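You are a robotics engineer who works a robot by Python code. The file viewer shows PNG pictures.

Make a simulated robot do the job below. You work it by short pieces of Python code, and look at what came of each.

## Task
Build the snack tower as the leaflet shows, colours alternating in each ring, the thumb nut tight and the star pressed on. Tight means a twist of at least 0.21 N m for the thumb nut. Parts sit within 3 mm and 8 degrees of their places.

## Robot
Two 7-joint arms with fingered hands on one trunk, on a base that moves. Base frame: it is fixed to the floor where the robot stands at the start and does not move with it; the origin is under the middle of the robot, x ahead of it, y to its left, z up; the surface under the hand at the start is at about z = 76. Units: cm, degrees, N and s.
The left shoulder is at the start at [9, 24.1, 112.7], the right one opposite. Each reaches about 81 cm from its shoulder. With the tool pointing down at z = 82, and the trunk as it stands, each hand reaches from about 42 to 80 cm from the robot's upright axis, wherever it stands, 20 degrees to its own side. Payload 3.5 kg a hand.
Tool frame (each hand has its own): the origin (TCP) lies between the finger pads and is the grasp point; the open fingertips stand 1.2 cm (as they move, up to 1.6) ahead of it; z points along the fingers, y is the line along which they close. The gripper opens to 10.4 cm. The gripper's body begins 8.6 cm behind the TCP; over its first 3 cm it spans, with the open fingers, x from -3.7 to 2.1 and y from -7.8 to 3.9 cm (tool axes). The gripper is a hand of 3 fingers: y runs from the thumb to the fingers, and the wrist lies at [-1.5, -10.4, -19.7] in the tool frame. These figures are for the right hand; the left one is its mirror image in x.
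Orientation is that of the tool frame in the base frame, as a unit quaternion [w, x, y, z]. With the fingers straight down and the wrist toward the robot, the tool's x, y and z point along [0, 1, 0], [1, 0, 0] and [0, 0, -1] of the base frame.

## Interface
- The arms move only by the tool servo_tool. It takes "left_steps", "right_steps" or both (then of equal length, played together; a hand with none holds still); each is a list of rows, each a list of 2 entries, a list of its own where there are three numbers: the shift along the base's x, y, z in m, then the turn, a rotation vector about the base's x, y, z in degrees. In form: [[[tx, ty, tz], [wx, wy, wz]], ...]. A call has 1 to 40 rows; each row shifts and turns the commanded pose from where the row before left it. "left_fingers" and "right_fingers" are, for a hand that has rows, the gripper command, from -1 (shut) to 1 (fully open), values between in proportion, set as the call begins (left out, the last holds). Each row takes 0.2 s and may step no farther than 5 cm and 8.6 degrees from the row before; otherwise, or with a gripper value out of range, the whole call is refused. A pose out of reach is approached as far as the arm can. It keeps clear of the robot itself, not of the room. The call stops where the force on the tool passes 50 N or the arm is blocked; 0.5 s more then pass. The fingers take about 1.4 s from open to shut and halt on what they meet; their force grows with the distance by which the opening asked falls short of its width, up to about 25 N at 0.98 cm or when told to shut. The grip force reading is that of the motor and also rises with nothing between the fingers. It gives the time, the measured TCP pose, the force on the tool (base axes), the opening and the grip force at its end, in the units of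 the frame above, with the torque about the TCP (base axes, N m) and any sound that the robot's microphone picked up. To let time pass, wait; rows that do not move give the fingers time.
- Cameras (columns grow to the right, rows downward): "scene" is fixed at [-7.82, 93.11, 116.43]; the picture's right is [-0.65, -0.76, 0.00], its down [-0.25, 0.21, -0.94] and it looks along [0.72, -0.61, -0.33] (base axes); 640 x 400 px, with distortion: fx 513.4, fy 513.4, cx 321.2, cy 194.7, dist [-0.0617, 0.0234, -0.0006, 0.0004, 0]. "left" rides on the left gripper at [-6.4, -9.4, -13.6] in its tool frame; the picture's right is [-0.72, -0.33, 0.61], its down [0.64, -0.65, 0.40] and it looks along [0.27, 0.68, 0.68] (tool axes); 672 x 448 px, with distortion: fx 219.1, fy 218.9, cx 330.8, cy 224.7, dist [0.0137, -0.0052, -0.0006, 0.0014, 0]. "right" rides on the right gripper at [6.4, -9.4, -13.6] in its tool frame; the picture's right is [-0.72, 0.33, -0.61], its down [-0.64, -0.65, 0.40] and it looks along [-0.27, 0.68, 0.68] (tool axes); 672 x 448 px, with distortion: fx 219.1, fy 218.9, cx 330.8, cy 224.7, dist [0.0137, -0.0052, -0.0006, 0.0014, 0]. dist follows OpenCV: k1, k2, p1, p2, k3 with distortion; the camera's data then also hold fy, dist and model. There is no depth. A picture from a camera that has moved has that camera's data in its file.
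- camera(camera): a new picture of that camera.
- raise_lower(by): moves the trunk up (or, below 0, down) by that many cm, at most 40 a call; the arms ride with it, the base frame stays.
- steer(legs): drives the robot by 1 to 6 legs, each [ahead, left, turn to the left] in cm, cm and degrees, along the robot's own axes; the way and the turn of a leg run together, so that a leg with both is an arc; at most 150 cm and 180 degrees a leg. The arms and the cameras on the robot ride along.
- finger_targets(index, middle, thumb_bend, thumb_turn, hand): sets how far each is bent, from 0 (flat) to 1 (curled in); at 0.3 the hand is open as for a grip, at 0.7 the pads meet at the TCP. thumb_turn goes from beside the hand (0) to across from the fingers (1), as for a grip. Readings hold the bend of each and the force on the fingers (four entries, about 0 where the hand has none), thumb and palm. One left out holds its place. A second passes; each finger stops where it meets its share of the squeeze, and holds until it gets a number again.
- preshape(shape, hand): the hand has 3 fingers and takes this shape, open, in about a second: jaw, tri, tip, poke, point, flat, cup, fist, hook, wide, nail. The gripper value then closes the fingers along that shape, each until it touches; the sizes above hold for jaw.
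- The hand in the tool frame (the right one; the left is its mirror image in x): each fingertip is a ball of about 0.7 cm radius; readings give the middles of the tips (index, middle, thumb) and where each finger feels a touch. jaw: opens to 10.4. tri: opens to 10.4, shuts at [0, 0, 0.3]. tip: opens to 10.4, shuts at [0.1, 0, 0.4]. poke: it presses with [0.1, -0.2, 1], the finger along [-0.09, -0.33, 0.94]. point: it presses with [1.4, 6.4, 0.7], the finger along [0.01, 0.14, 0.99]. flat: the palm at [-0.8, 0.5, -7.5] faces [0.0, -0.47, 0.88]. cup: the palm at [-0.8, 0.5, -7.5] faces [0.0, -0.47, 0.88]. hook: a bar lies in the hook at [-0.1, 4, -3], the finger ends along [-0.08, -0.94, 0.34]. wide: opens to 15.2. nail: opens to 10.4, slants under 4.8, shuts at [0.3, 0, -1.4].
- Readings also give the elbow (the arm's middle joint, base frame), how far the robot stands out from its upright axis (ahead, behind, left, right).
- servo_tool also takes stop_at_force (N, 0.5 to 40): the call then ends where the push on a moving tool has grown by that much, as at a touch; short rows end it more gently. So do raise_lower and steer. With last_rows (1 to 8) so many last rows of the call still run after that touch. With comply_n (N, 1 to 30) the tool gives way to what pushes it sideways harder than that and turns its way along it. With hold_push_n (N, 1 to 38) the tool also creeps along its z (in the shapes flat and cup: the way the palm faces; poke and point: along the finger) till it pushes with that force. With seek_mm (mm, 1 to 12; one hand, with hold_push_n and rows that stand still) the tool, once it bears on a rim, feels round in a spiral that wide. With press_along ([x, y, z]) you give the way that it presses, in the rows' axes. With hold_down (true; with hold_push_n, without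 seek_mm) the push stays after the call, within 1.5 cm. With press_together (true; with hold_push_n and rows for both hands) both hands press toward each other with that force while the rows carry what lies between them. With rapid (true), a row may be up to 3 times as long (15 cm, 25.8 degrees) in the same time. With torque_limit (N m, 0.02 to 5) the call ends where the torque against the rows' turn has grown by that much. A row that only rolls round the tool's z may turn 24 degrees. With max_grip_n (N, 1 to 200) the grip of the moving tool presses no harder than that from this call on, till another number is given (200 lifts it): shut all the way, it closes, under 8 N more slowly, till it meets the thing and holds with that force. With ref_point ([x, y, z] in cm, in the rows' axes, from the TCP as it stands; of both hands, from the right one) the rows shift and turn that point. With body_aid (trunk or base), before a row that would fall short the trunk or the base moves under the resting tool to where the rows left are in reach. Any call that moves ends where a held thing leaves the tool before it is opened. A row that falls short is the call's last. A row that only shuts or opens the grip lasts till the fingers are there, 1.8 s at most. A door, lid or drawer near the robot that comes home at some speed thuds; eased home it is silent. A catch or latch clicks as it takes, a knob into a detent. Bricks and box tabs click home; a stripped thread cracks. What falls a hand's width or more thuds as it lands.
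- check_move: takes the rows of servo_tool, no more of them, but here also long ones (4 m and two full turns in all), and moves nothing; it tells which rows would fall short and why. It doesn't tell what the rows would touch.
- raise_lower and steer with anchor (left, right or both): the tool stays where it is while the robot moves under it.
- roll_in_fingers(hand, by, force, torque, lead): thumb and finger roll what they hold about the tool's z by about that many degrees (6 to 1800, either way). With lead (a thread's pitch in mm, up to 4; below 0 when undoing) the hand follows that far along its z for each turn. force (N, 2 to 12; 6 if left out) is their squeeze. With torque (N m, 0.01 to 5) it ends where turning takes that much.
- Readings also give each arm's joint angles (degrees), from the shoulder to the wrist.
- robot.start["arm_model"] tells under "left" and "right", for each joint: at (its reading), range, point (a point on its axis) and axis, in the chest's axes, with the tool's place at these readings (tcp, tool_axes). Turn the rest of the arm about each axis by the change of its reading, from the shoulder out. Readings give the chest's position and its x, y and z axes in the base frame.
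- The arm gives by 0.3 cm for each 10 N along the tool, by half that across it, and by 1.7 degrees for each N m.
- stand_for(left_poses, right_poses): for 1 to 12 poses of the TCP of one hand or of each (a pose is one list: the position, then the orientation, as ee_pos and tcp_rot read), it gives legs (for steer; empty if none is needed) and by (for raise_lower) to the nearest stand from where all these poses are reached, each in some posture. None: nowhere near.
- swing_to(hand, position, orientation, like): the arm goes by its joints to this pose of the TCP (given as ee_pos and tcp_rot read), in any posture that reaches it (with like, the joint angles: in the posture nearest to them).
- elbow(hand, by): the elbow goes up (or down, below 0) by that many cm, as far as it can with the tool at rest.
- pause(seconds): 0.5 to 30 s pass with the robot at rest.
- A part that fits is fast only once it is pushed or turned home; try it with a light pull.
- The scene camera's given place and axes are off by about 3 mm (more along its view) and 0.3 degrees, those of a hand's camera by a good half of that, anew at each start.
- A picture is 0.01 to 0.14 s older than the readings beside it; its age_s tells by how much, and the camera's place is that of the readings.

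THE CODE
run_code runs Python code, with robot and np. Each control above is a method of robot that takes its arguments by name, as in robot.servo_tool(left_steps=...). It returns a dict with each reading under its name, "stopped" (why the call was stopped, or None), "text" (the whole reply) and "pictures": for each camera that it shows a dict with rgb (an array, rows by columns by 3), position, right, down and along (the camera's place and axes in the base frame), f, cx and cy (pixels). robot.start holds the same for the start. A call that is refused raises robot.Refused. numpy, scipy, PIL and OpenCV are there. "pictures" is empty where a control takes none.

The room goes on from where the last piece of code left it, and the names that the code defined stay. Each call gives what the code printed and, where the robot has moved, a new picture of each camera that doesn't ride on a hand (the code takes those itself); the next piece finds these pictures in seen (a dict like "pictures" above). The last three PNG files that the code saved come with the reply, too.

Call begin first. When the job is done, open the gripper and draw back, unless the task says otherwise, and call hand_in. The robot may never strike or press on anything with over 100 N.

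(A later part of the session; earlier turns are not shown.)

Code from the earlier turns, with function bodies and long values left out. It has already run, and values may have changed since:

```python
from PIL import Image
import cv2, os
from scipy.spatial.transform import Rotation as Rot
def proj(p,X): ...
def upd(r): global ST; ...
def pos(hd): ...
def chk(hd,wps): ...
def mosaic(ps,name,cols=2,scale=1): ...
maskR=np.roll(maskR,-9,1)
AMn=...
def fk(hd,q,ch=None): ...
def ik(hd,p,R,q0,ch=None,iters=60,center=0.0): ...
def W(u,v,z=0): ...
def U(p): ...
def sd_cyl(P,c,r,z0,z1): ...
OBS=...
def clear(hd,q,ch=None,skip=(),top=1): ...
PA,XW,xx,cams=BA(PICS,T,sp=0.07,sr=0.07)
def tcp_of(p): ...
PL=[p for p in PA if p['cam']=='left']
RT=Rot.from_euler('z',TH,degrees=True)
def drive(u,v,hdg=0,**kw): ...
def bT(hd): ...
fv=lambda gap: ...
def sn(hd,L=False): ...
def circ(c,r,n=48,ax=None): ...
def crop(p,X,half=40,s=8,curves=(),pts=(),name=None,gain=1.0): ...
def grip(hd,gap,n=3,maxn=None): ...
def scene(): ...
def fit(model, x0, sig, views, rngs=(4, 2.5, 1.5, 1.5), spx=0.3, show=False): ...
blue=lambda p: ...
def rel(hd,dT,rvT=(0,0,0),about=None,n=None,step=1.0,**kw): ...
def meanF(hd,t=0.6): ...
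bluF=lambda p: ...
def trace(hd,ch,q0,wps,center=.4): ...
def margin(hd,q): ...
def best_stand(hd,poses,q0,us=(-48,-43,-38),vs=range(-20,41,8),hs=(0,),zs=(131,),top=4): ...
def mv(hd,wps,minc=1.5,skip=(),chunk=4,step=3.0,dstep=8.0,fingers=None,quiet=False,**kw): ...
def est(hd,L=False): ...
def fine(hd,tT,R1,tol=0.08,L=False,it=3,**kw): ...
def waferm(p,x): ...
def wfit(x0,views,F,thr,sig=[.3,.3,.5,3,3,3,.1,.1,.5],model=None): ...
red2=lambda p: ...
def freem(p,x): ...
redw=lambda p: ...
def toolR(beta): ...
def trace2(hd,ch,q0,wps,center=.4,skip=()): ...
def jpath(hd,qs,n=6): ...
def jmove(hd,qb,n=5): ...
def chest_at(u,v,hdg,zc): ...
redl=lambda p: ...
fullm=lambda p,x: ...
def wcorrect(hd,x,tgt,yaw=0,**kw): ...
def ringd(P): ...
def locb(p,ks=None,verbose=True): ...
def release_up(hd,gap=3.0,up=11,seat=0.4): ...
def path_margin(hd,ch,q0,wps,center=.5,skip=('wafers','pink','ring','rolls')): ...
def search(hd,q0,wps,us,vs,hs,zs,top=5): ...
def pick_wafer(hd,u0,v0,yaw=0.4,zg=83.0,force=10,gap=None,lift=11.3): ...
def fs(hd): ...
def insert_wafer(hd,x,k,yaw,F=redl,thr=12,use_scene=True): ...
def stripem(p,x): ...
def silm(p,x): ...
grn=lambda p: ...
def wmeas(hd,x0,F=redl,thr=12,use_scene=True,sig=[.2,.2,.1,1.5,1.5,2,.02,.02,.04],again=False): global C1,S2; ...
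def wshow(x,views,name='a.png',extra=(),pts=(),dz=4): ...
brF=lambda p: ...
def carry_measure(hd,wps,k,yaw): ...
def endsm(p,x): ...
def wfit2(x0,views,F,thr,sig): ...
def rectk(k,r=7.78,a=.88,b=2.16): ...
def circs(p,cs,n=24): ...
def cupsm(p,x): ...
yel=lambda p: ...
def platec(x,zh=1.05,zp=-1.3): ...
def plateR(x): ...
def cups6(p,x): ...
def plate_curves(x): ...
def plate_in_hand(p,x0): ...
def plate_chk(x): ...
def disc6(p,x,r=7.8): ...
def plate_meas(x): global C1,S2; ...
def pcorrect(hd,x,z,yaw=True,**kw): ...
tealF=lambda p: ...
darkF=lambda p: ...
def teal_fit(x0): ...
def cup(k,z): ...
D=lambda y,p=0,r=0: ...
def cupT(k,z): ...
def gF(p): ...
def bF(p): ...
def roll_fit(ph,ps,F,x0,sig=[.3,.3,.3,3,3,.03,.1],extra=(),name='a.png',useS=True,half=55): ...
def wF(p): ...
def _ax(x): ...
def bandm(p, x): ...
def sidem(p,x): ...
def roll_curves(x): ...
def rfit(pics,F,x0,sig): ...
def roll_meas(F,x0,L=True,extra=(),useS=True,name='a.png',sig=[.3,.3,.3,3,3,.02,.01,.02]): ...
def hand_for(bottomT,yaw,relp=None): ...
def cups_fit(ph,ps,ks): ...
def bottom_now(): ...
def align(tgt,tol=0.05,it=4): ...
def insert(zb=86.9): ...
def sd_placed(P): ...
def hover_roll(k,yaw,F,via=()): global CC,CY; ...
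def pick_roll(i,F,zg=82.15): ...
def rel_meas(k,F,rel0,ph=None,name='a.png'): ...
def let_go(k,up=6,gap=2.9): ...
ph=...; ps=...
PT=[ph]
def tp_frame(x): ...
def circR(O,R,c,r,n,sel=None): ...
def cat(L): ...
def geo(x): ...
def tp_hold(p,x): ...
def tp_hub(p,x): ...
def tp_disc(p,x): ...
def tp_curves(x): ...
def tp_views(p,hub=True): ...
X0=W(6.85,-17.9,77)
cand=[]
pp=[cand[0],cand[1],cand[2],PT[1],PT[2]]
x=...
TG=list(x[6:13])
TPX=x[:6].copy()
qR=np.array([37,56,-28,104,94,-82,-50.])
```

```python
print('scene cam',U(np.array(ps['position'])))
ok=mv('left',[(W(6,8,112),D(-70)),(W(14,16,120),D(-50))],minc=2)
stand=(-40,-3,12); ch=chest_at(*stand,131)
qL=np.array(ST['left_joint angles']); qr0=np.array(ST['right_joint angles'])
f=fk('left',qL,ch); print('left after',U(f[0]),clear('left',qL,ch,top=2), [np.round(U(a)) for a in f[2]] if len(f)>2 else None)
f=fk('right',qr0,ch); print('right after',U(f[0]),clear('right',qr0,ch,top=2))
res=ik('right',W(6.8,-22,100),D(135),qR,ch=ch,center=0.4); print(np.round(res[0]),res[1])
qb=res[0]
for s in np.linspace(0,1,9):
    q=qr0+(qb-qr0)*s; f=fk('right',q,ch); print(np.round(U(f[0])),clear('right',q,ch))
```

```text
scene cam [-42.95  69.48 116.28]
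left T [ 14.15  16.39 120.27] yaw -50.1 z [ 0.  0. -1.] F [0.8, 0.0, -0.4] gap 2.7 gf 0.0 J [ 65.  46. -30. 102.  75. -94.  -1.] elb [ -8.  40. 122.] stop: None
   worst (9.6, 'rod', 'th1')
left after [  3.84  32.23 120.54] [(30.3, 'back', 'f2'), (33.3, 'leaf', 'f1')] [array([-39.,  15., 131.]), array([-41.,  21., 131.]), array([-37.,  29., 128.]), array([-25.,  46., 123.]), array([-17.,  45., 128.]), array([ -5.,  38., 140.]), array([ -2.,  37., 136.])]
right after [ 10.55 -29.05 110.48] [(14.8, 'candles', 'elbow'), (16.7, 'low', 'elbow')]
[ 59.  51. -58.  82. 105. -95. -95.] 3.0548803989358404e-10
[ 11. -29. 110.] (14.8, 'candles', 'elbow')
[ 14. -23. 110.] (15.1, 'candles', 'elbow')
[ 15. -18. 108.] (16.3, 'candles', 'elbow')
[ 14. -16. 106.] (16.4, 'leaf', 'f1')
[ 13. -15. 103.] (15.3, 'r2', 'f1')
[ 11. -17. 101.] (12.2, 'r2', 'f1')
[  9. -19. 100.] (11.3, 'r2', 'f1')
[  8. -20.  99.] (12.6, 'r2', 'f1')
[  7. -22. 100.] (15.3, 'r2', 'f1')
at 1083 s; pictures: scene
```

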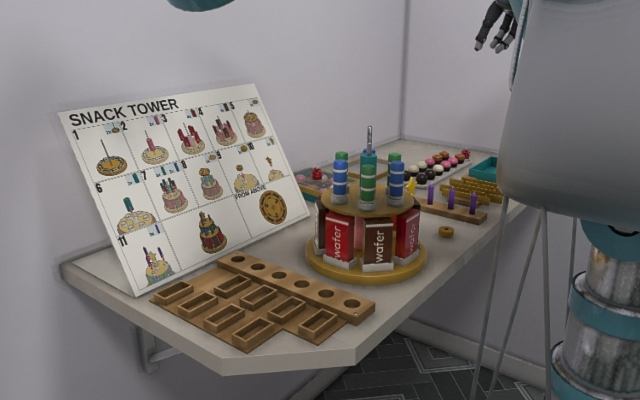

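```python
drive(*stand)
bT('right')
ok=jmove('right',qb,n=8); print(ok)
bT('right')
```

```text
base [-40.03  -3.07  12.55] None [56.0, 24.0, 52.6, 42.2]
right T [ 10.76 -28.31 110.18] yaw -82.5 z [ 0.49  0.07 -0.87] F [-0.2, -0.1, 0.0] gap 4.49 gf 0.0 J [  25.   -0.    2.  130.  -45. -116.   71.] elb [-17. -22. 104.] stop: None
right T [ 14.   -21.86 109.5 ] yaw -46.0 z [ 0.26  0.1  -0.96] F [-0.4, 0.3, -0.6] gap 4.49 gf 0.0 J [  30.    8.   -7.  124.  -24. -114.   52.] elb [-14. -26. 105.] stop: None
right T [ 14.75 -17.36 108.01] yaw -10.7 z [ 0.07 -0.06 -0.99] F [0.9, 0.7, 1.3] gap 4.49 gf 0.1 J [  34.   12.  -13.  118.   -7. -111.   29.] elb [-12. -27. 106.] stop: None
right T [ 13.99 -15.11 105.55] yaw 20.9 z [ 0.   -0.27 -0.96] F [0.6, 0.0, -0.6] gap 4.49 gf 0.0 J [  38.   18.  -20.  112.   12. -108.    8.] elb [-11. -30. 108.] stop: None
right T [ 12.59 -14.88 103.  ] yaw 50.1 z [ 0.04 -0.43 -0.9 ] F [-0.3, 0.4, 1.2] gap 4.49 gf 0.1 J [  42.   25.  -28.  106.   30. -106.  -13.] elb [ -9. -33. 110.] stop: None
right T [ 11.32 -16.01 100.9 ] yaw 79.2 z [ 0.09 -0.47 -0.88] F [-0.3, -0.1, 0.4] gap 4.49 gf 0.0 J [  47.   32.  -36.  100.   50. -103.  -33.] elb [ -8. -35. 113.] stop: None
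right T [  9.47 -17.96  99.4 ] yaw 106.8 z [ 0.11 -0.41 -0.91] F [0.1, -0.4, -0.6] gap 4.49 gf 0.1 J [  50.   38.  -43.   94.   68. -100.  -54.] elb [ -8. -38. 115.] stop: None
right T [  7.92 -19.85  99.06] yaw 125.3 z [ 0.07 -0.24 -0.97] F [-0.2, 0.3, -0.1] gap 4.49 gf 0.1 J [ 54.  44. -49.  88.  86. -98. -75.] elb [ -8. -40. 117.] stop: None
right T [  6.87 -21.48  99.56] yaw 135.3 z [ 0.01  0.   -1.  ] F [0.1, -0.1, -0.4] gap 4.49 gf 0.1 J [ 57.  50. -54.  82. 103. -97. -95.] elb [ -8. -43. 119.] stop: None
True
right T [  6.87 -21.48  99.56] yaw 135.3 z [ 0.01  0.   -1.  ] F [0.1, -0.1, -0.4] gap 4.49 gf 0.1 J [ 57.  50. -54.  82. 103. -97. -95.] elb [ -8. -43. 119.] stop: None
at 1094 s; pictures: scene
```

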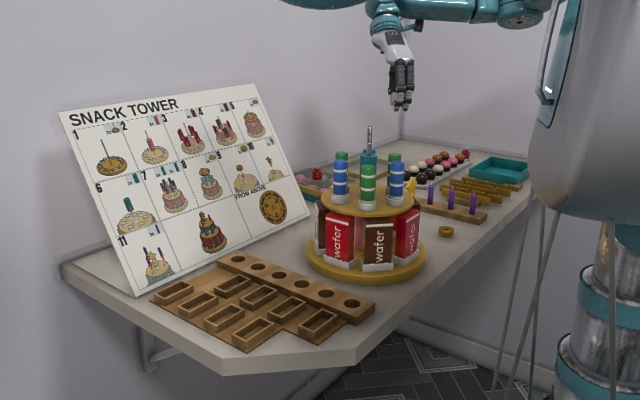

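```python
Rg=D(135)
ok=mv('right',[(W(6.8,-17.9,92),Rg),(W(6.8,-17.9,82),Rg)],minc=1.0,fingers=fv(3.9),skip=('low',))
pr=sn('right',True); print(U(tcp_of(pr)[0]),U(pos('right'))); fs('right')
x=fit(tp_hold,TPX,[.3,.3,.01,.01,.01,3],tp_views(pr),rngs=(3,2,1.5,1.5)); print(np.round(x,2),fit.info)
mosaic([crop(pr,X0,half=82,s=4,curves=tp_curves(x),gain=1.2),cv2.resize(pr['rgb'],(984,656))],'a.png') if False else crop(pr,X0,half=90,s=5,curves=tp_curves(x),gain=1.2,name='a.png')
```

```text
right T [  6.81 -17.77  81.99] yaw 135.3 z [-0.  0. -1.] F [0.2, -0.3, -0.3] gap 3.84 gf 0.0 J [  48.   32.  -60.   53.   94.  -84. -114.] elb [ -8. -35. 112.] stop: None
   worst (6.3, 'mid', 'f2')
loc n 16 med 0.35 corr [-0.    0.05  0.   -0.03  0.    0.04]
[  6.8  -17.8   81.97] [  6.81 -17.78  81.95]
  fingers 3.84 [0.1, 0.0, 0.1, 0.0, 0.0, 0.1] [[0.61, 2.68, 0.36], [-1.07, 2.66, 0.41], [0.06, -2.66, 0.31]] [0.55, 0.55, 0.55, 1.0]
[  6.77 -17.86  76.01  -0.     0.    -0.09] ([28, 49, 22], 0.13)
at 1097 s; pictures: scene, a.png
```

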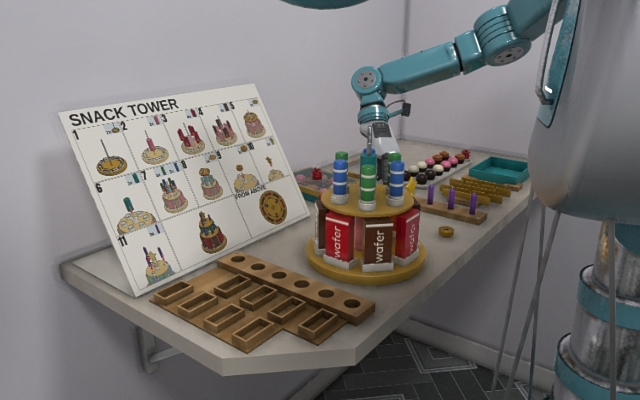

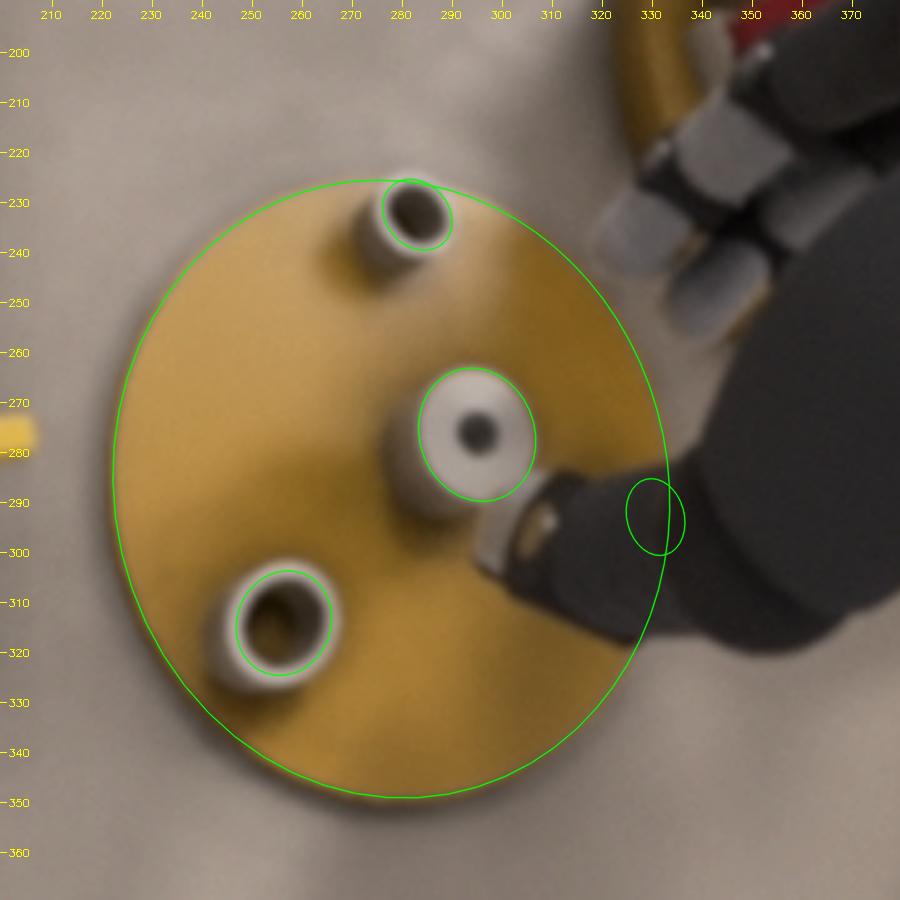

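```python
print(AMn['right']['rng'] if 'right' in AMn else '')
grip('right',3.6,n=3); fs('right')
hub=np.array([6.78,-17.88,0])
off=RT.inv().apply(Rg.apply([-0.15,-0.05,0])); tg=hub-off
print(chk('right',[(W(tg[0],tg[1],77.5),Rg)]).split('\n')[0])
fine('right',[tg[0],tg[1],79.8],Rg,tol=0.1)
print(np.round(est('right')[0],2),np.round(tg,2))
F0=meanF('right',0.5)
rr=rel('right',[0,0,77.8-est('right')[0][2]],step=.2,stop_at_force=2.5); print(rr['stopped'])
print(np.round(est('right')[0],2),meanF('right',0.5)-F0); fs('right'); bT('right')
pr=sn('right',False)
x=fit(tp_hold,TPX,[.3,.3,.01,.01,.01,3],tp_views(pr),rngs=(3,2,1.5,1.5)); print(np.round(x,2),fit.info)
crop(pr,X0,half=90,s=5,curves=tp_curves(x),gain=1.4,name='a.png')
```

```text
[[ -66.  170.]
 [ -23.  147.]
 [-147.  147.]
 [   2.  144.]
 [-164.  164.]
 [-115.  115.]
 [-172.  172.]]
  fingers 3.66 [0.1, 0.0, 0.1, 0.0, 0.0, 0.0] [[0.55, 2.46, 0.36], [-1.11, 2.53, 0.38], [-0.03, -2.59, 0.35]] [0.56, 0.56, 0.56, 1.0]
every row is in reach
[  6.7  -17.96  79.84] [  6.64 -17.95   0.  ]
None
[  6.74 -17.92  77.68] [ 0.04  0.64 -0.11]
  fingers 3.69 [0.0, 0.0, 0.1, 0.0, 0.0, 0.0] [[0.55, 2.46, 0.36], [-1.11, 2.53, 0.38], [-0.03, -2.59, 0.35]] [0.56, 0.56, 0.56, 1.0]
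right T [  6.73 -17.98  77.7 ] yaw 135.2 z [-0. -0. -1.] F [0.2, -0.4, -0.8] gap 3.69 gf 0.0 J [  48.   25.  -60.   38.   92.  -81. -124.] elb [ -8. -31. 111.] stop: None
[  6.8  -17.81  76.02   0.     0.     0.06] ([28, 36, 24], 0.33)
at 1107 s; pictures: scene, a.png
```

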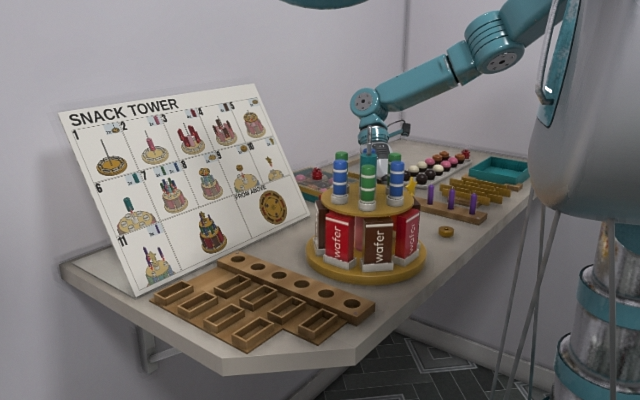

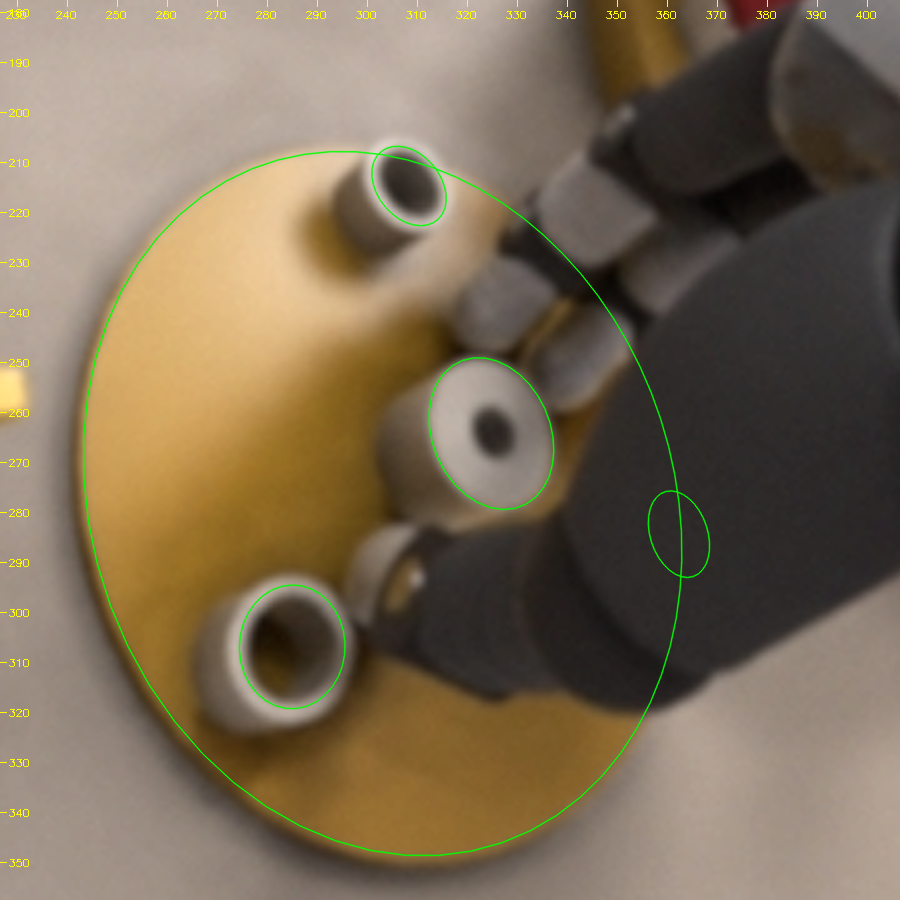

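```python
rel('right',[0,0,0.1],n=1)
grip('right',None,n=8,maxn=12); fs('right'); print(meanF('right',0.5)-F0, np.round(est('right')[0],2))
rr=rel('right',[0,0,1],step=.25,stop_at_force=6); fs('right')
rr=rel('right',[0,0,2],step=.7); fs('right')
def tp_meas(x0=None,useS=False,L=False,extra=(),name='a.png',half=90):
    ph=sn('right',L); tp,tR=tcp_of(ph)[:2]
    if x0 is None:
        O=tp+tR.apply(tp_meas.rel[0]); R=RT.inv()*tR*tp_meas.rel[1]; z=R.apply([0,0,1]); ex=R.apply([1,0,0])
        x0=[*U(O),z[0]*57.3,z[1]*57.3,np.degrees(np.arctan2(ex[1],ex[0]))]
    ph['mask']=maskR
    vs=tp_views(ph); ps=scene()
    if useS: vs+=[(ps,yel(ps),12,1,tp_disc)]
    x=fit(tp_hold,x0,[.3,.3,.2,3,3,3],vs,rngs=(3,2,1.5,1.5))
    O,R=tp_frame(x); tp_meas.rel=(tR.inv().apply(O-tp),tR.inv()*R)
    print('plate',np.round(x,2),fit.info,'sd',np.round(fit.sd,2),'tcp',np.round(U(tp),2),'tool',np.round(tp_meas.rel[0],2))
    cur=tp_curves(x)+list(extra)
    mosaic([crop(ph,O,half=half,s=720//(2*half),curves=cur,gain=1.3),crop(ps,O,half=45,s=8,curves=cur)],name)
    return x
t=est('right')[0]
x=tp_meas([t[0]+0.1,t[1]+0.05,t[2]-1.75,0,0,0])
```

```text
fingers 1.48 [5.6, 2.1, 0.0, 0.0, 6.6, 0.1] [[0.53, 1.32, 0.33], [-1.08, 1.36, 0.39], [-0.05, -1.71, 0.36]] [0.64, 0.65, 0.63, 1.0]
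[-0.04  0.36  0.36] [  6.68 -17.96  77.79]
  fingers 1.47 [5.3, 2.1, 0.0, 0.0, 6.6, 0.0] [[0.53, 1.32, 0.33], [-1.08, 1.36, 0.39], [-0.05, -1.71, 0.36]] [0.64, 0.65, 0.63, 1.0]
  fingers 1.47 [5.2, 2.1, 0.0, 0.1, 6.6, 0.1] [[0.53, 1.32, 0.33], [-1.08, 1.36, 0.39], [-0.05, -1.71, 0.36]] [0.64, 0.65, 0.63, 1.0]
plate [  6.73 -17.81  78.88   0.06  -0.08   3.07] ([20, 21, 8], 0.15) sd [0.02 0.02 0.05 0.37 0.41 0.16] tcp [  6.59 -18.01  80.71] tool [-0.25  0.05  1.84]
at 1114 s; pictures: scene, a.png
```

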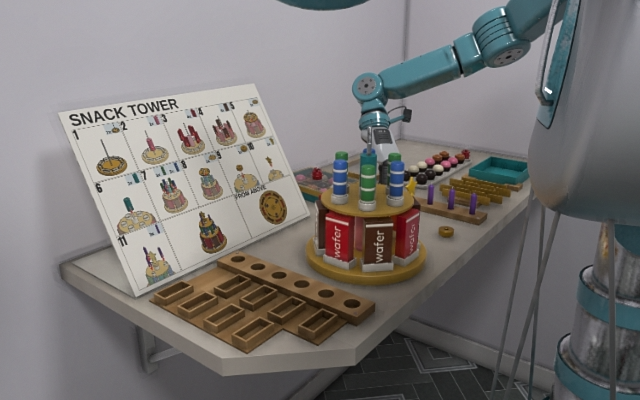

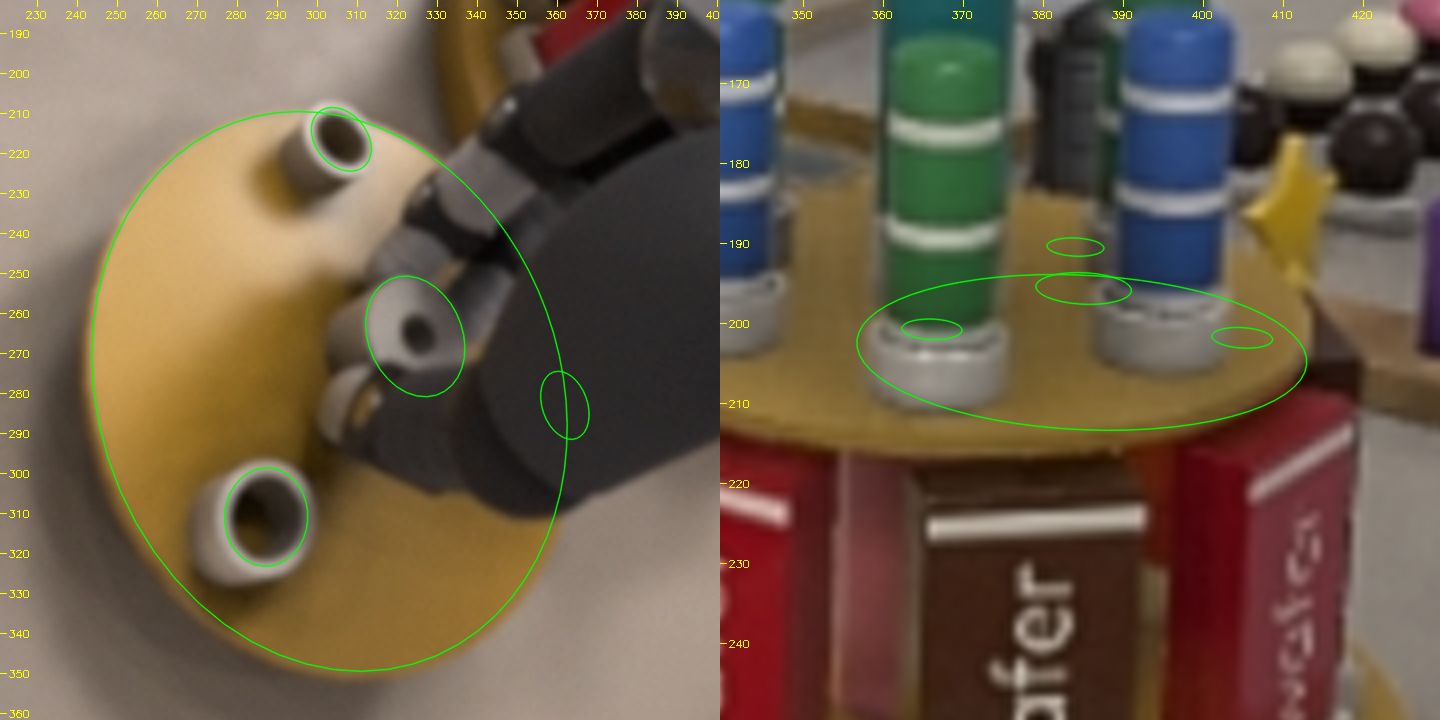

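```python
def tp_hand(uvz,yaw=2.0):
    Rp=RT*Rot.from_euler('z',yaw,degrees=True); R=Rp*tp_meas.rel[1].inv()
    return W(*uvz)-R.apply(tp_meas.rel[0]),R
pt,Rt=tp_hand([0.02,0.02,100.6]); t=U(pos('right'))
ok=mv('right',[(W(t[0],t[1],102.5),Rt),(pt,Rt)],minc=0.8,step=2.0,skip=('low',),chunk=8)
fs('right')
sn('right',True)
x=tp_meas(useS=True,extra=[circ(W(0,0,99.3),0.38)])
```

```text
right T [ -0.08  -0.22 102.38] yaw 134.3 z [ 0.   -0.01 -1.  ] F [-0.7, 0.0, 0.1] gap 1.47 gf 8.3 J [ 62.  27. -61.  93.  95. -87. -63.] elb [ -4. -31. 117.] stop: None
   worst (3.9, 'rod', 'f1')
  fingers 1.47 [5.3, 2.0, 0.0, 0.1, 6.8, 0.1] [[0.63, 1.3, 0.33], [-1.08, 1.36, 0.39], [-0.05, -1.71, 0.36]] [0.65, 0.65, 0.63, 1.0]
loc n 30 med 0.41 corr [-0.06  0.03 -0.01 -0.03 -0.05  0.04]
plate [ -0.02  -0.09 100.63   0.16   0.01   1.26] ([21, 16, 6, 46], 0.13) sd [0.01 0.01 0.01 0.12 0.13 0.13] tcp [ -0.18  -0.19 102.33] tool [-0.19 -0.03  1.7 ]
at 1121 s; pictures: scene, a.png
```

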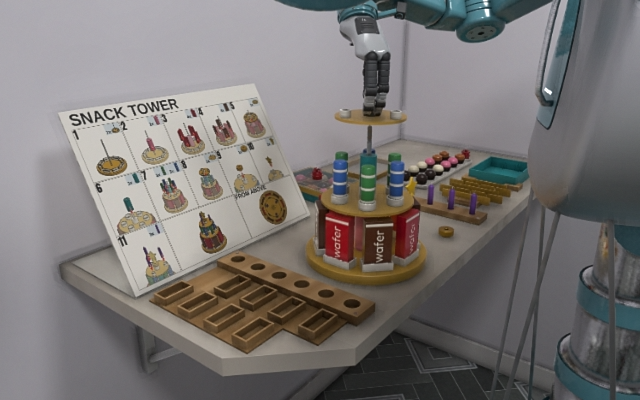

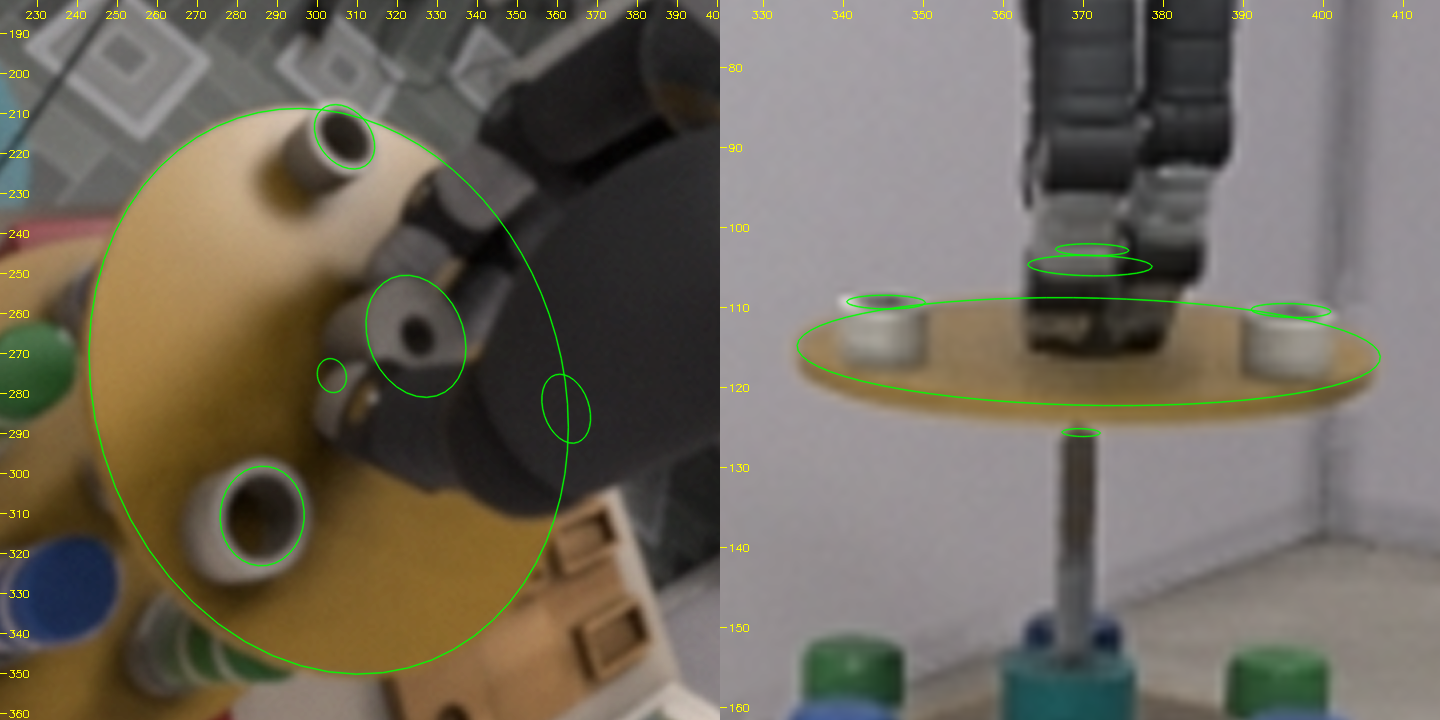

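```python
rel('right',[0.04,0.1,-0.85],n=3,stop_at_force=2.5)
x=tp_meas(useS=True,extra=[circ(W(0,0,99.3),0.38)])
e=np.array([0.02,0.0])-x[:2]
if np.hypot(*e)>0.07:
    rel('right',[e[0],e[1],0],n=2); x=tp_meas(useS=True,extra=[circ(W(0,0,99.3),0.38)])
F0=meanF('right',0.6)
rr=rel('right',[0,0,-2.0],step=.1,stop_at_force=2.0); print(rr['stopped'])
print(meanF('right',0.6)-F0); fs('right')
x=tp_meas(useS=True,extra=[circ(W(0,0,99.3),0.38)],name='b.png')
```

```text
plate [-0.04  0.06 99.82  0.87  2.17  2.37] ([20, 17, 6, 47], 0.15) sd [0.01 0.01 0.01 0.12 0.12 0.13] tcp [ -0.2    0.05 101.47] tool [-0.12 -0.1   1.65]
plate [ 0.13 -0.03 99.9   0.95  2.21  2.26] ([20, 18, 7, 46], 0.15) sd [0.01 0.01 0.01 0.12 0.12 0.13] tcp [ -0.02  -0.04 101.56] tool [-0.12 -0.09  1.65]
stopped in row 8 (right hand): the force on the tool changed by as much as was asked; the commanded pose now lies on the row's line, as far along as the tool got
[-0.02  0.23  1.2 ]
  fingers 1.71 [5.6, 2.4, 0.1, 0.0, 6.9, 0.0] [[0.63, 1.3, 0.33], [-1.04, 1.34, 0.31], [0.02, -1.82, 0.25]] [0.66, 0.65, 0.62, 1.0]
plate [ 0.33  0.13 99.32  0.23  0.95  3.56] ([19, 17, 7, 46], 0.14) sd [0.01 0.01 0.01 0.12 0.13 0.13] tcp [  0.13   0.04 100.99] tool [-0.2  -0.07  1.67]
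at 1127 s; pictures: scene, a.png, b.png
```

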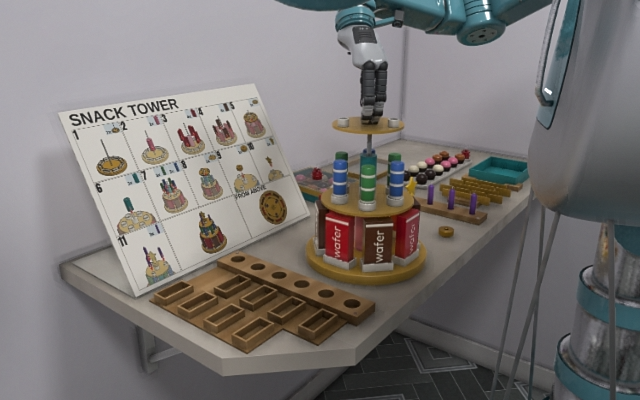

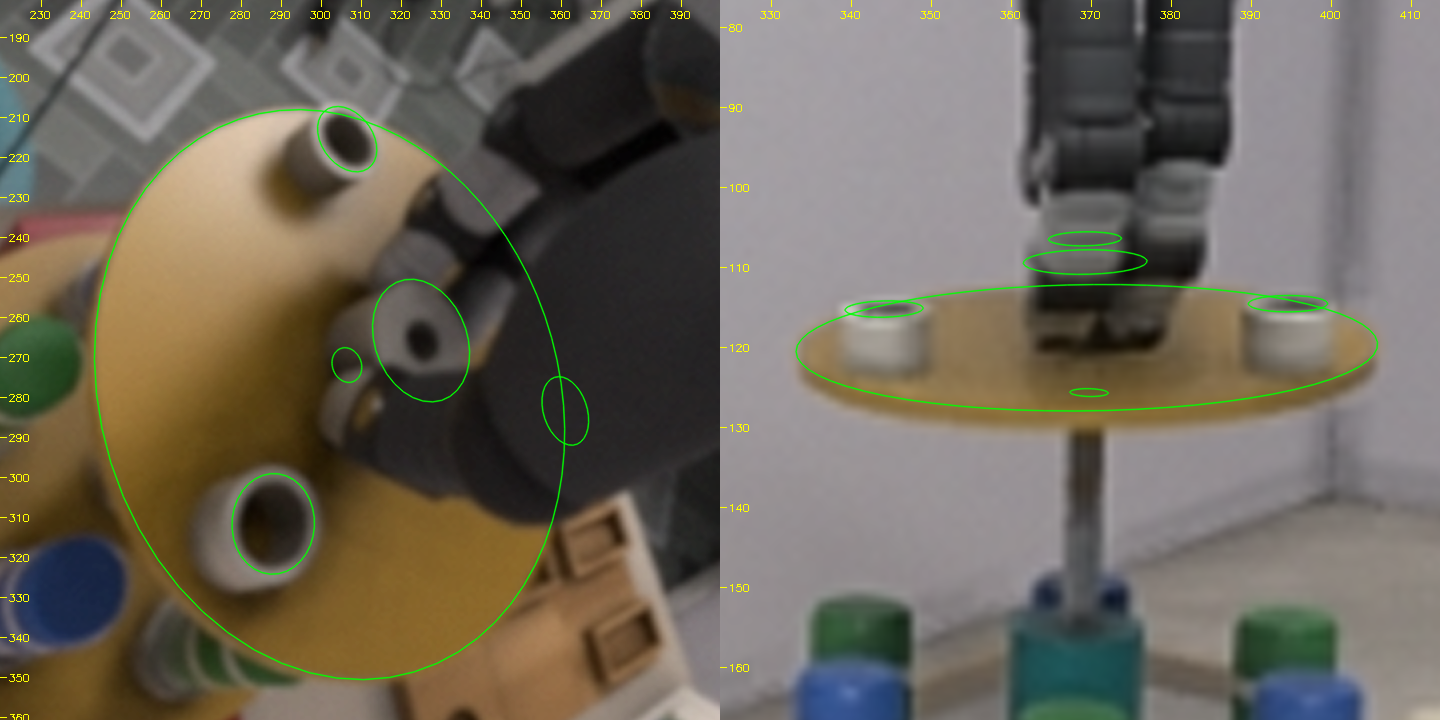

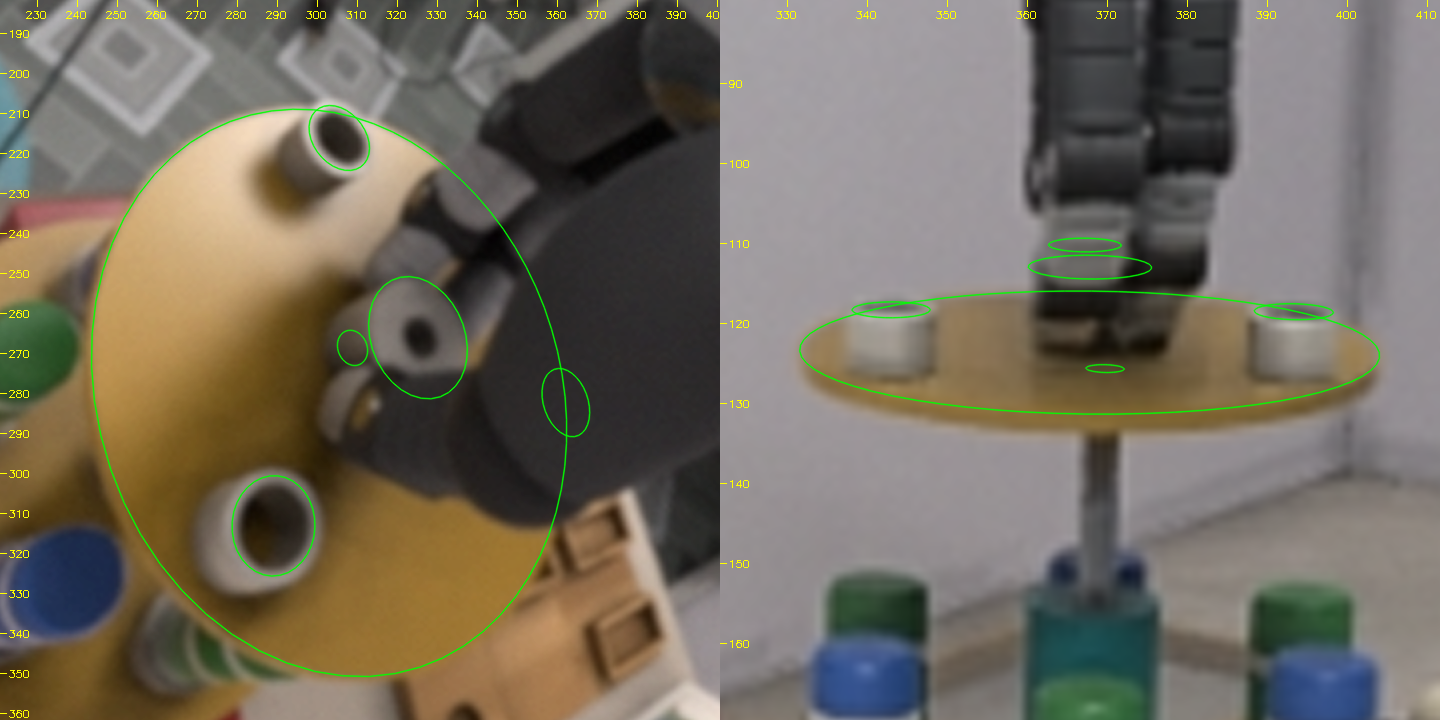

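```python
for i in range(4):
    e=np.array([0.02,0.0])-x[:2]
    if np.hypot(*e)<0.08: break
    e=e*0.7
    rel('right',[e[0],e[1],0.0],n=3,stop_at_force=3); print(np.round(meanF('right',0.5)-F0,1))
    x=tp_meas(useS=True,extra=[circ(W(0,0,99.3),0.38)],name='b.png')
fs('right')
```

```text
[-0.3 -0.5  0.1]
plate [-0.11  0.07 99.26 -0.31 -0.72  1.76] ([20, 17, 6, 45], 0.16) sd [0.01 0.01 0.01 0.12 0.13 0.13] tcp [ -0.31  -0.04 100.92] tool [-0.23 -0.05  1.66]
[0.  0.1 0.3]
plate [ 0.04  0.08 99.3  -0.42 -0.84  1.64] ([20, 16, 7, 47], 0.13) sd [0.01 0.01 0.01 0.11 0.12 0.14] tcp [ -0.16  -0.02 100.92] tool [-0.23 -0.06  1.62]
[ 0.  -0.2  0.5]
plate [ 0.16  0.07 99.39  0.72  2.02  4.35] ([19, 18, 7, 47], 0.12) sd [0.01 0.01 0.01 0.12 0.12 0.14] tcp [ -0.02  -0.07 101.12] tool [-0.23 -0.02  1.74]
[-0.   0.1  0.2]
plate [-0.02 -0.02 99.29 -0.96  0.05  3.06] ([19, 16, 6, 46], 0.14) sd [0.01 0.01 0.01 0.13 0.13 0.13] tcp [ -0.25  -0.18 100.95] tool [-0.28 -0.04  1.66]
  fingers 1.63 [5.5, 2.3, 0.0, 0.0, 6.8, 0.1] [[0.58, 1.35, 0.38], [-1.15, 1.41, 0.36], [0.02, -1.66, 0.26]] [0.65, 0.65, 0.63, 1.0]
at 1135 s; pictures: scene, b.png
```

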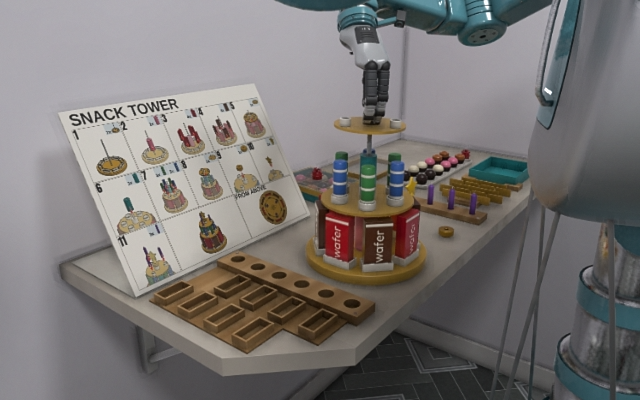

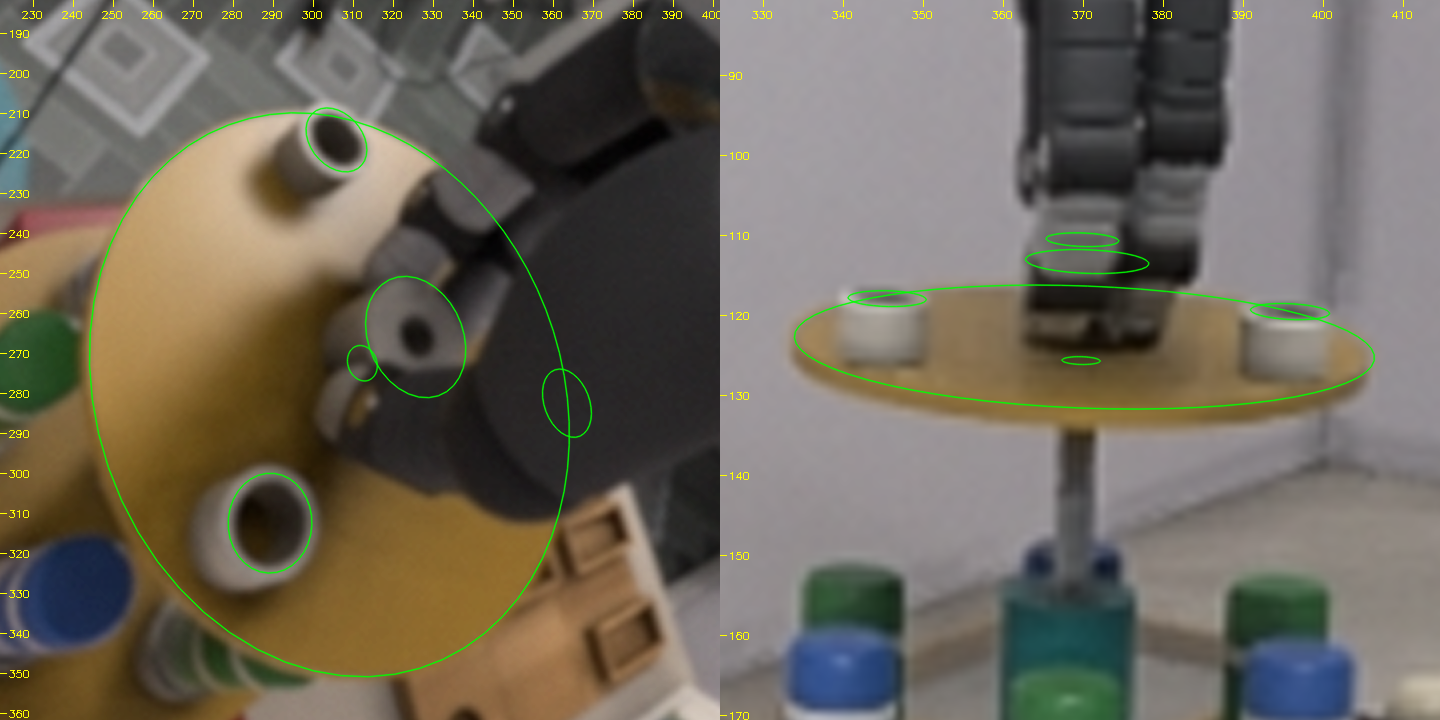

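```python
rr=rel('right',[0,0,-1.6],step=.1,stop_at_force=2.5); print(rr['stopped'])
print(meanF('right',0.6)-F0); fs('right')
x=tp_meas(useS=True,extra=[circ(W(0,0,99.3),0.38)],name='b.png')
```

```text
None
[0.7  0.52 0.37]
  fingers 1.74 [5.8, 1.6, 0.0, 0.0, 6.5, 0.1] [[0.55, 1.28, 0.37], [-1.15, 1.41, 0.36], [0.04, -1.69, 0.31]] [0.66, 0.65, 0.62, 1.0]
plate [-0.06 -0.04 97.65  0.68  0.52  2.71] ([19, 16, 5, 46], 0.16) sd [0.01 0.01 0.01 0.12 0.13 0.13] tcp [-0.25 -0.12 99.28] tool [-0.19 -0.07  1.62]
at 1140 s; pictures: scene, b.png
```

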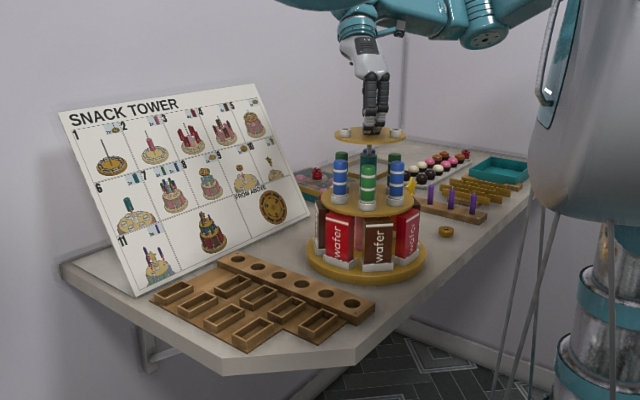

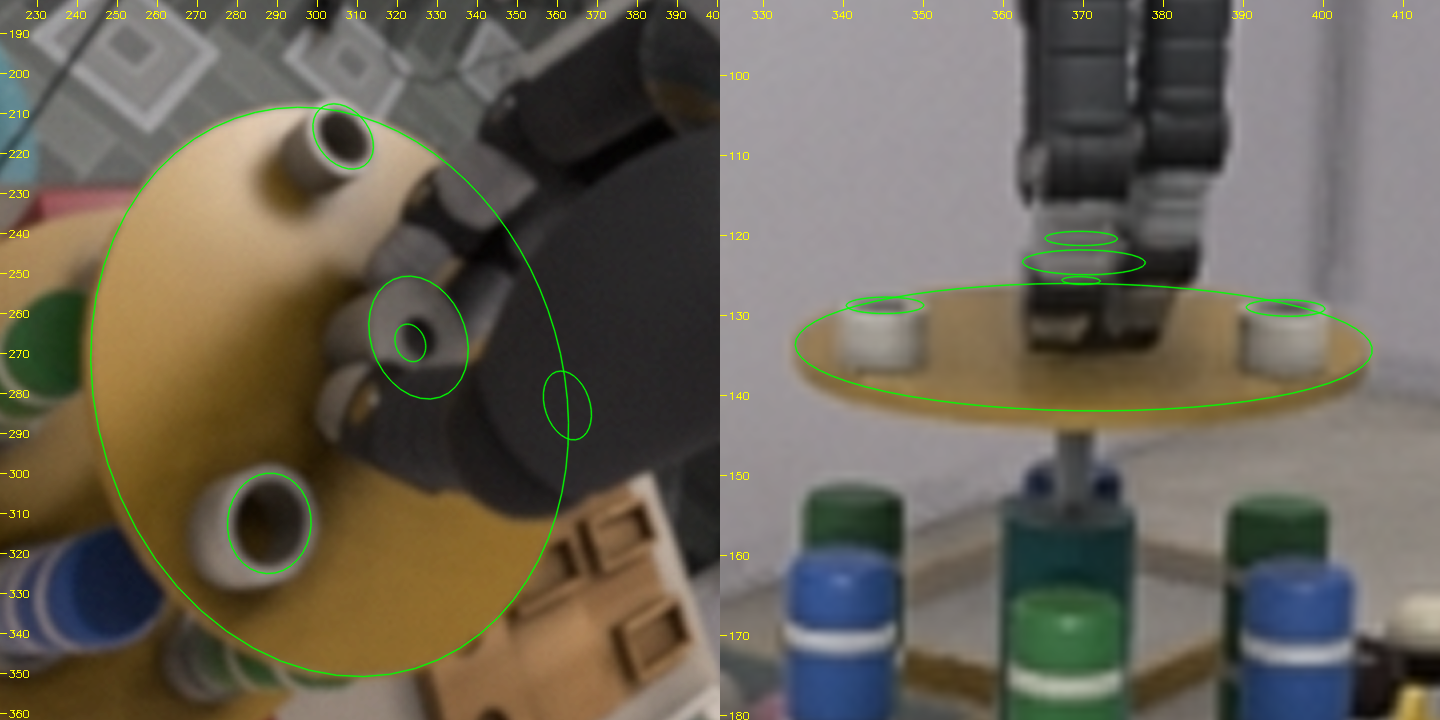

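```python
rr=rel('right',[0.05,0.03,-1.8],step=.15,stop_at_force=3); print(rr['stopped'],meanF('right',0.6)-F0)
x=tp_meas(useS=True,name='b.png')
rr=rel('right',[0,0,94.2-x[2]],step=.1,stop_at_force=3); print(rr['stopped'],meanF('right',0.6)-F0); fs('right')
x=tp_meas(useS=True,extra=[circ(W(0,0,99.3),0.38)],name='b.png')
```

```text
stopped in row 12 (right hand): the force on the tool changed by as much as was asked; the commanded pose now lies on the row's line, as far along as the tool got [-0.06  0.65  0.41]
plate [-0.09 -0.04 96.46  0.08  1.21  2.77] ([19, 16, 2, 46], 0.19) sd [0.01 0.01 0.01 0.14 0.14 0.14] tcp [-0.3  -0.17 98.13] tool [-0.24 -0.05  1.67]
stopped in row 23 (right hand): the force on the tool changed by as much as was asked; the commanded pose now lies on the row's line, as far along as the tool got [0.21 0.31 1.89]
  fingers 1.58 [4.4, 3.0, 0.0, 0.1, 7.4, 0.0] [[0.55, 1.33, 0.34], [-1.17, 1.29, 0.44], [0.03, -1.67, 0.31]] [0.66, 0.65, 0.63, 1.0]
plate [-0.04 -0.15 94.45  0.22  0.71  3.  ] ([19, 19, 2, 47], 0.28) sd [0.01 0.01 0.01 0.16 0.15 0.14] tcp [-0.29 -0.24 96.07] tool [-0.25 -0.11  1.62]
at 1150 s; pictures: scene, b.png
```

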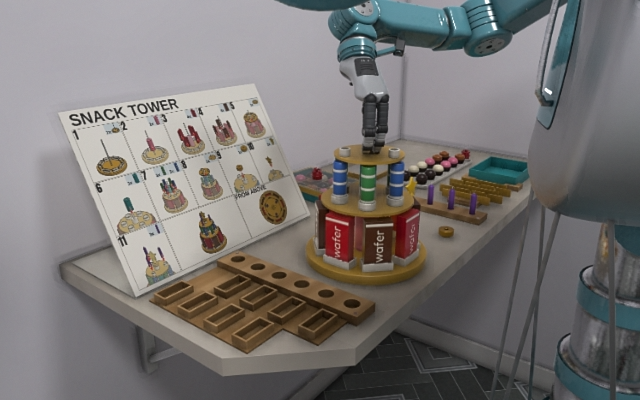

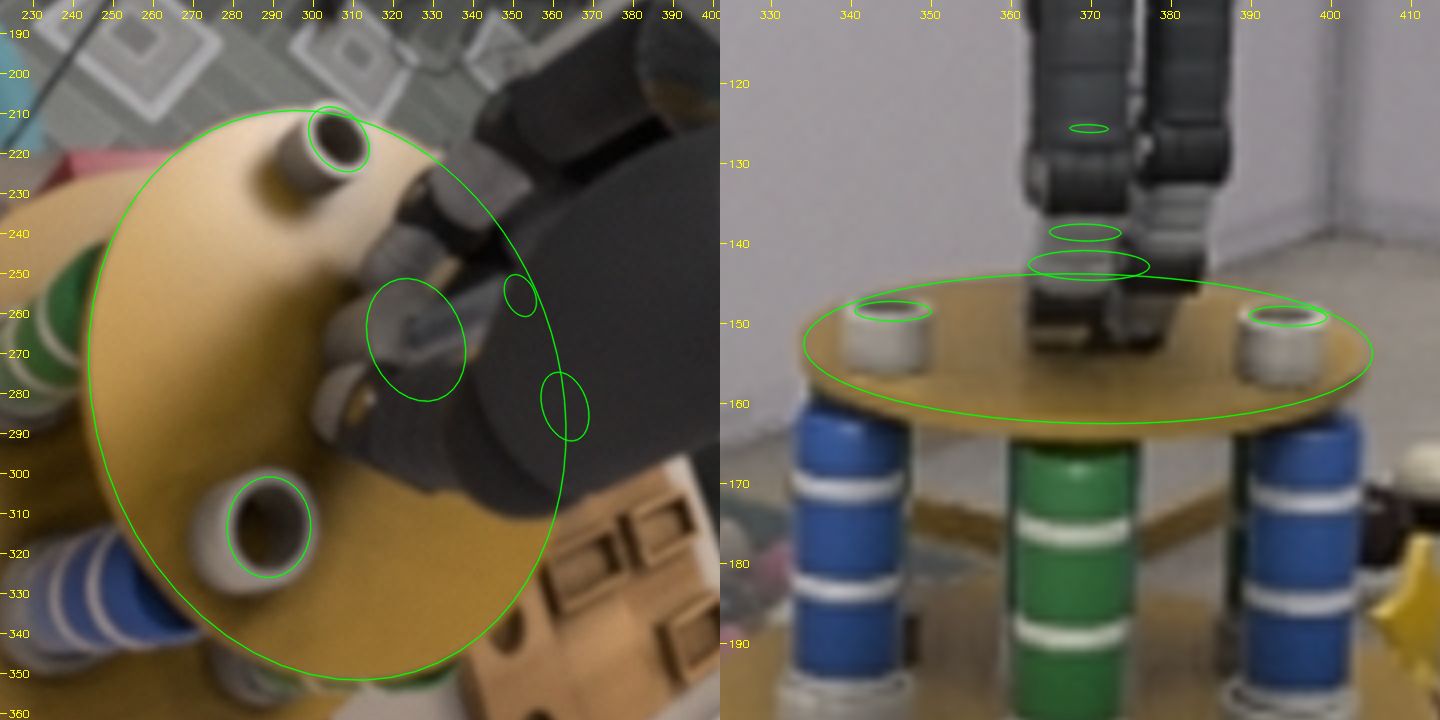

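```python
rel('right',[0.06,0.1,0.03],n=1)
grip('right',3.4,n=4); fs('right')
rr=rel('right',[0,0,6.5],step=.5,stop_at_force=3); print(rr['stopped'])
OBS['top']=lambda P:sd_cyl(P,[0,0],5.9,94,96.5)
ph=sn('right',True); ps=scene(); ph['mask']=maskR
x=fit(tp_hold,[0,0,94.5,0,0,3],[.3,.3,.2,3,3,3],tp_views(ph)+[(ps,yel(ps),12,1,tp_disc)],rngs=(3,2,1.5,1.5)); print(np.round(x,2),fit.info)
mosaic([crop(ph,W(0,0,96),half=60,s=6,gain=1.3),crop(ps,W(0,0,95),half=45,s=8)],'a.png')
```

```text
fingers 3.51 [0.0, 0.0, 0.0, 0.0, 0.1, 0.1] [[0.63, 2.42, 0.41], [-1.08, 2.43, 0.43], [-0.01, -2.54, 0.29]] [0.57, 0.57, 0.56, 1.0]
None
loc n 31 med 0.35 corr [-0.01 -0.01  0.03  0.03 -0.02  0.  ]
[ 0.02  0.02 94.46 -0.12  0.4   3.19] ([28, 26, 22, 51], 0.17)
at 1156 s; pictures: scene, a.png
```

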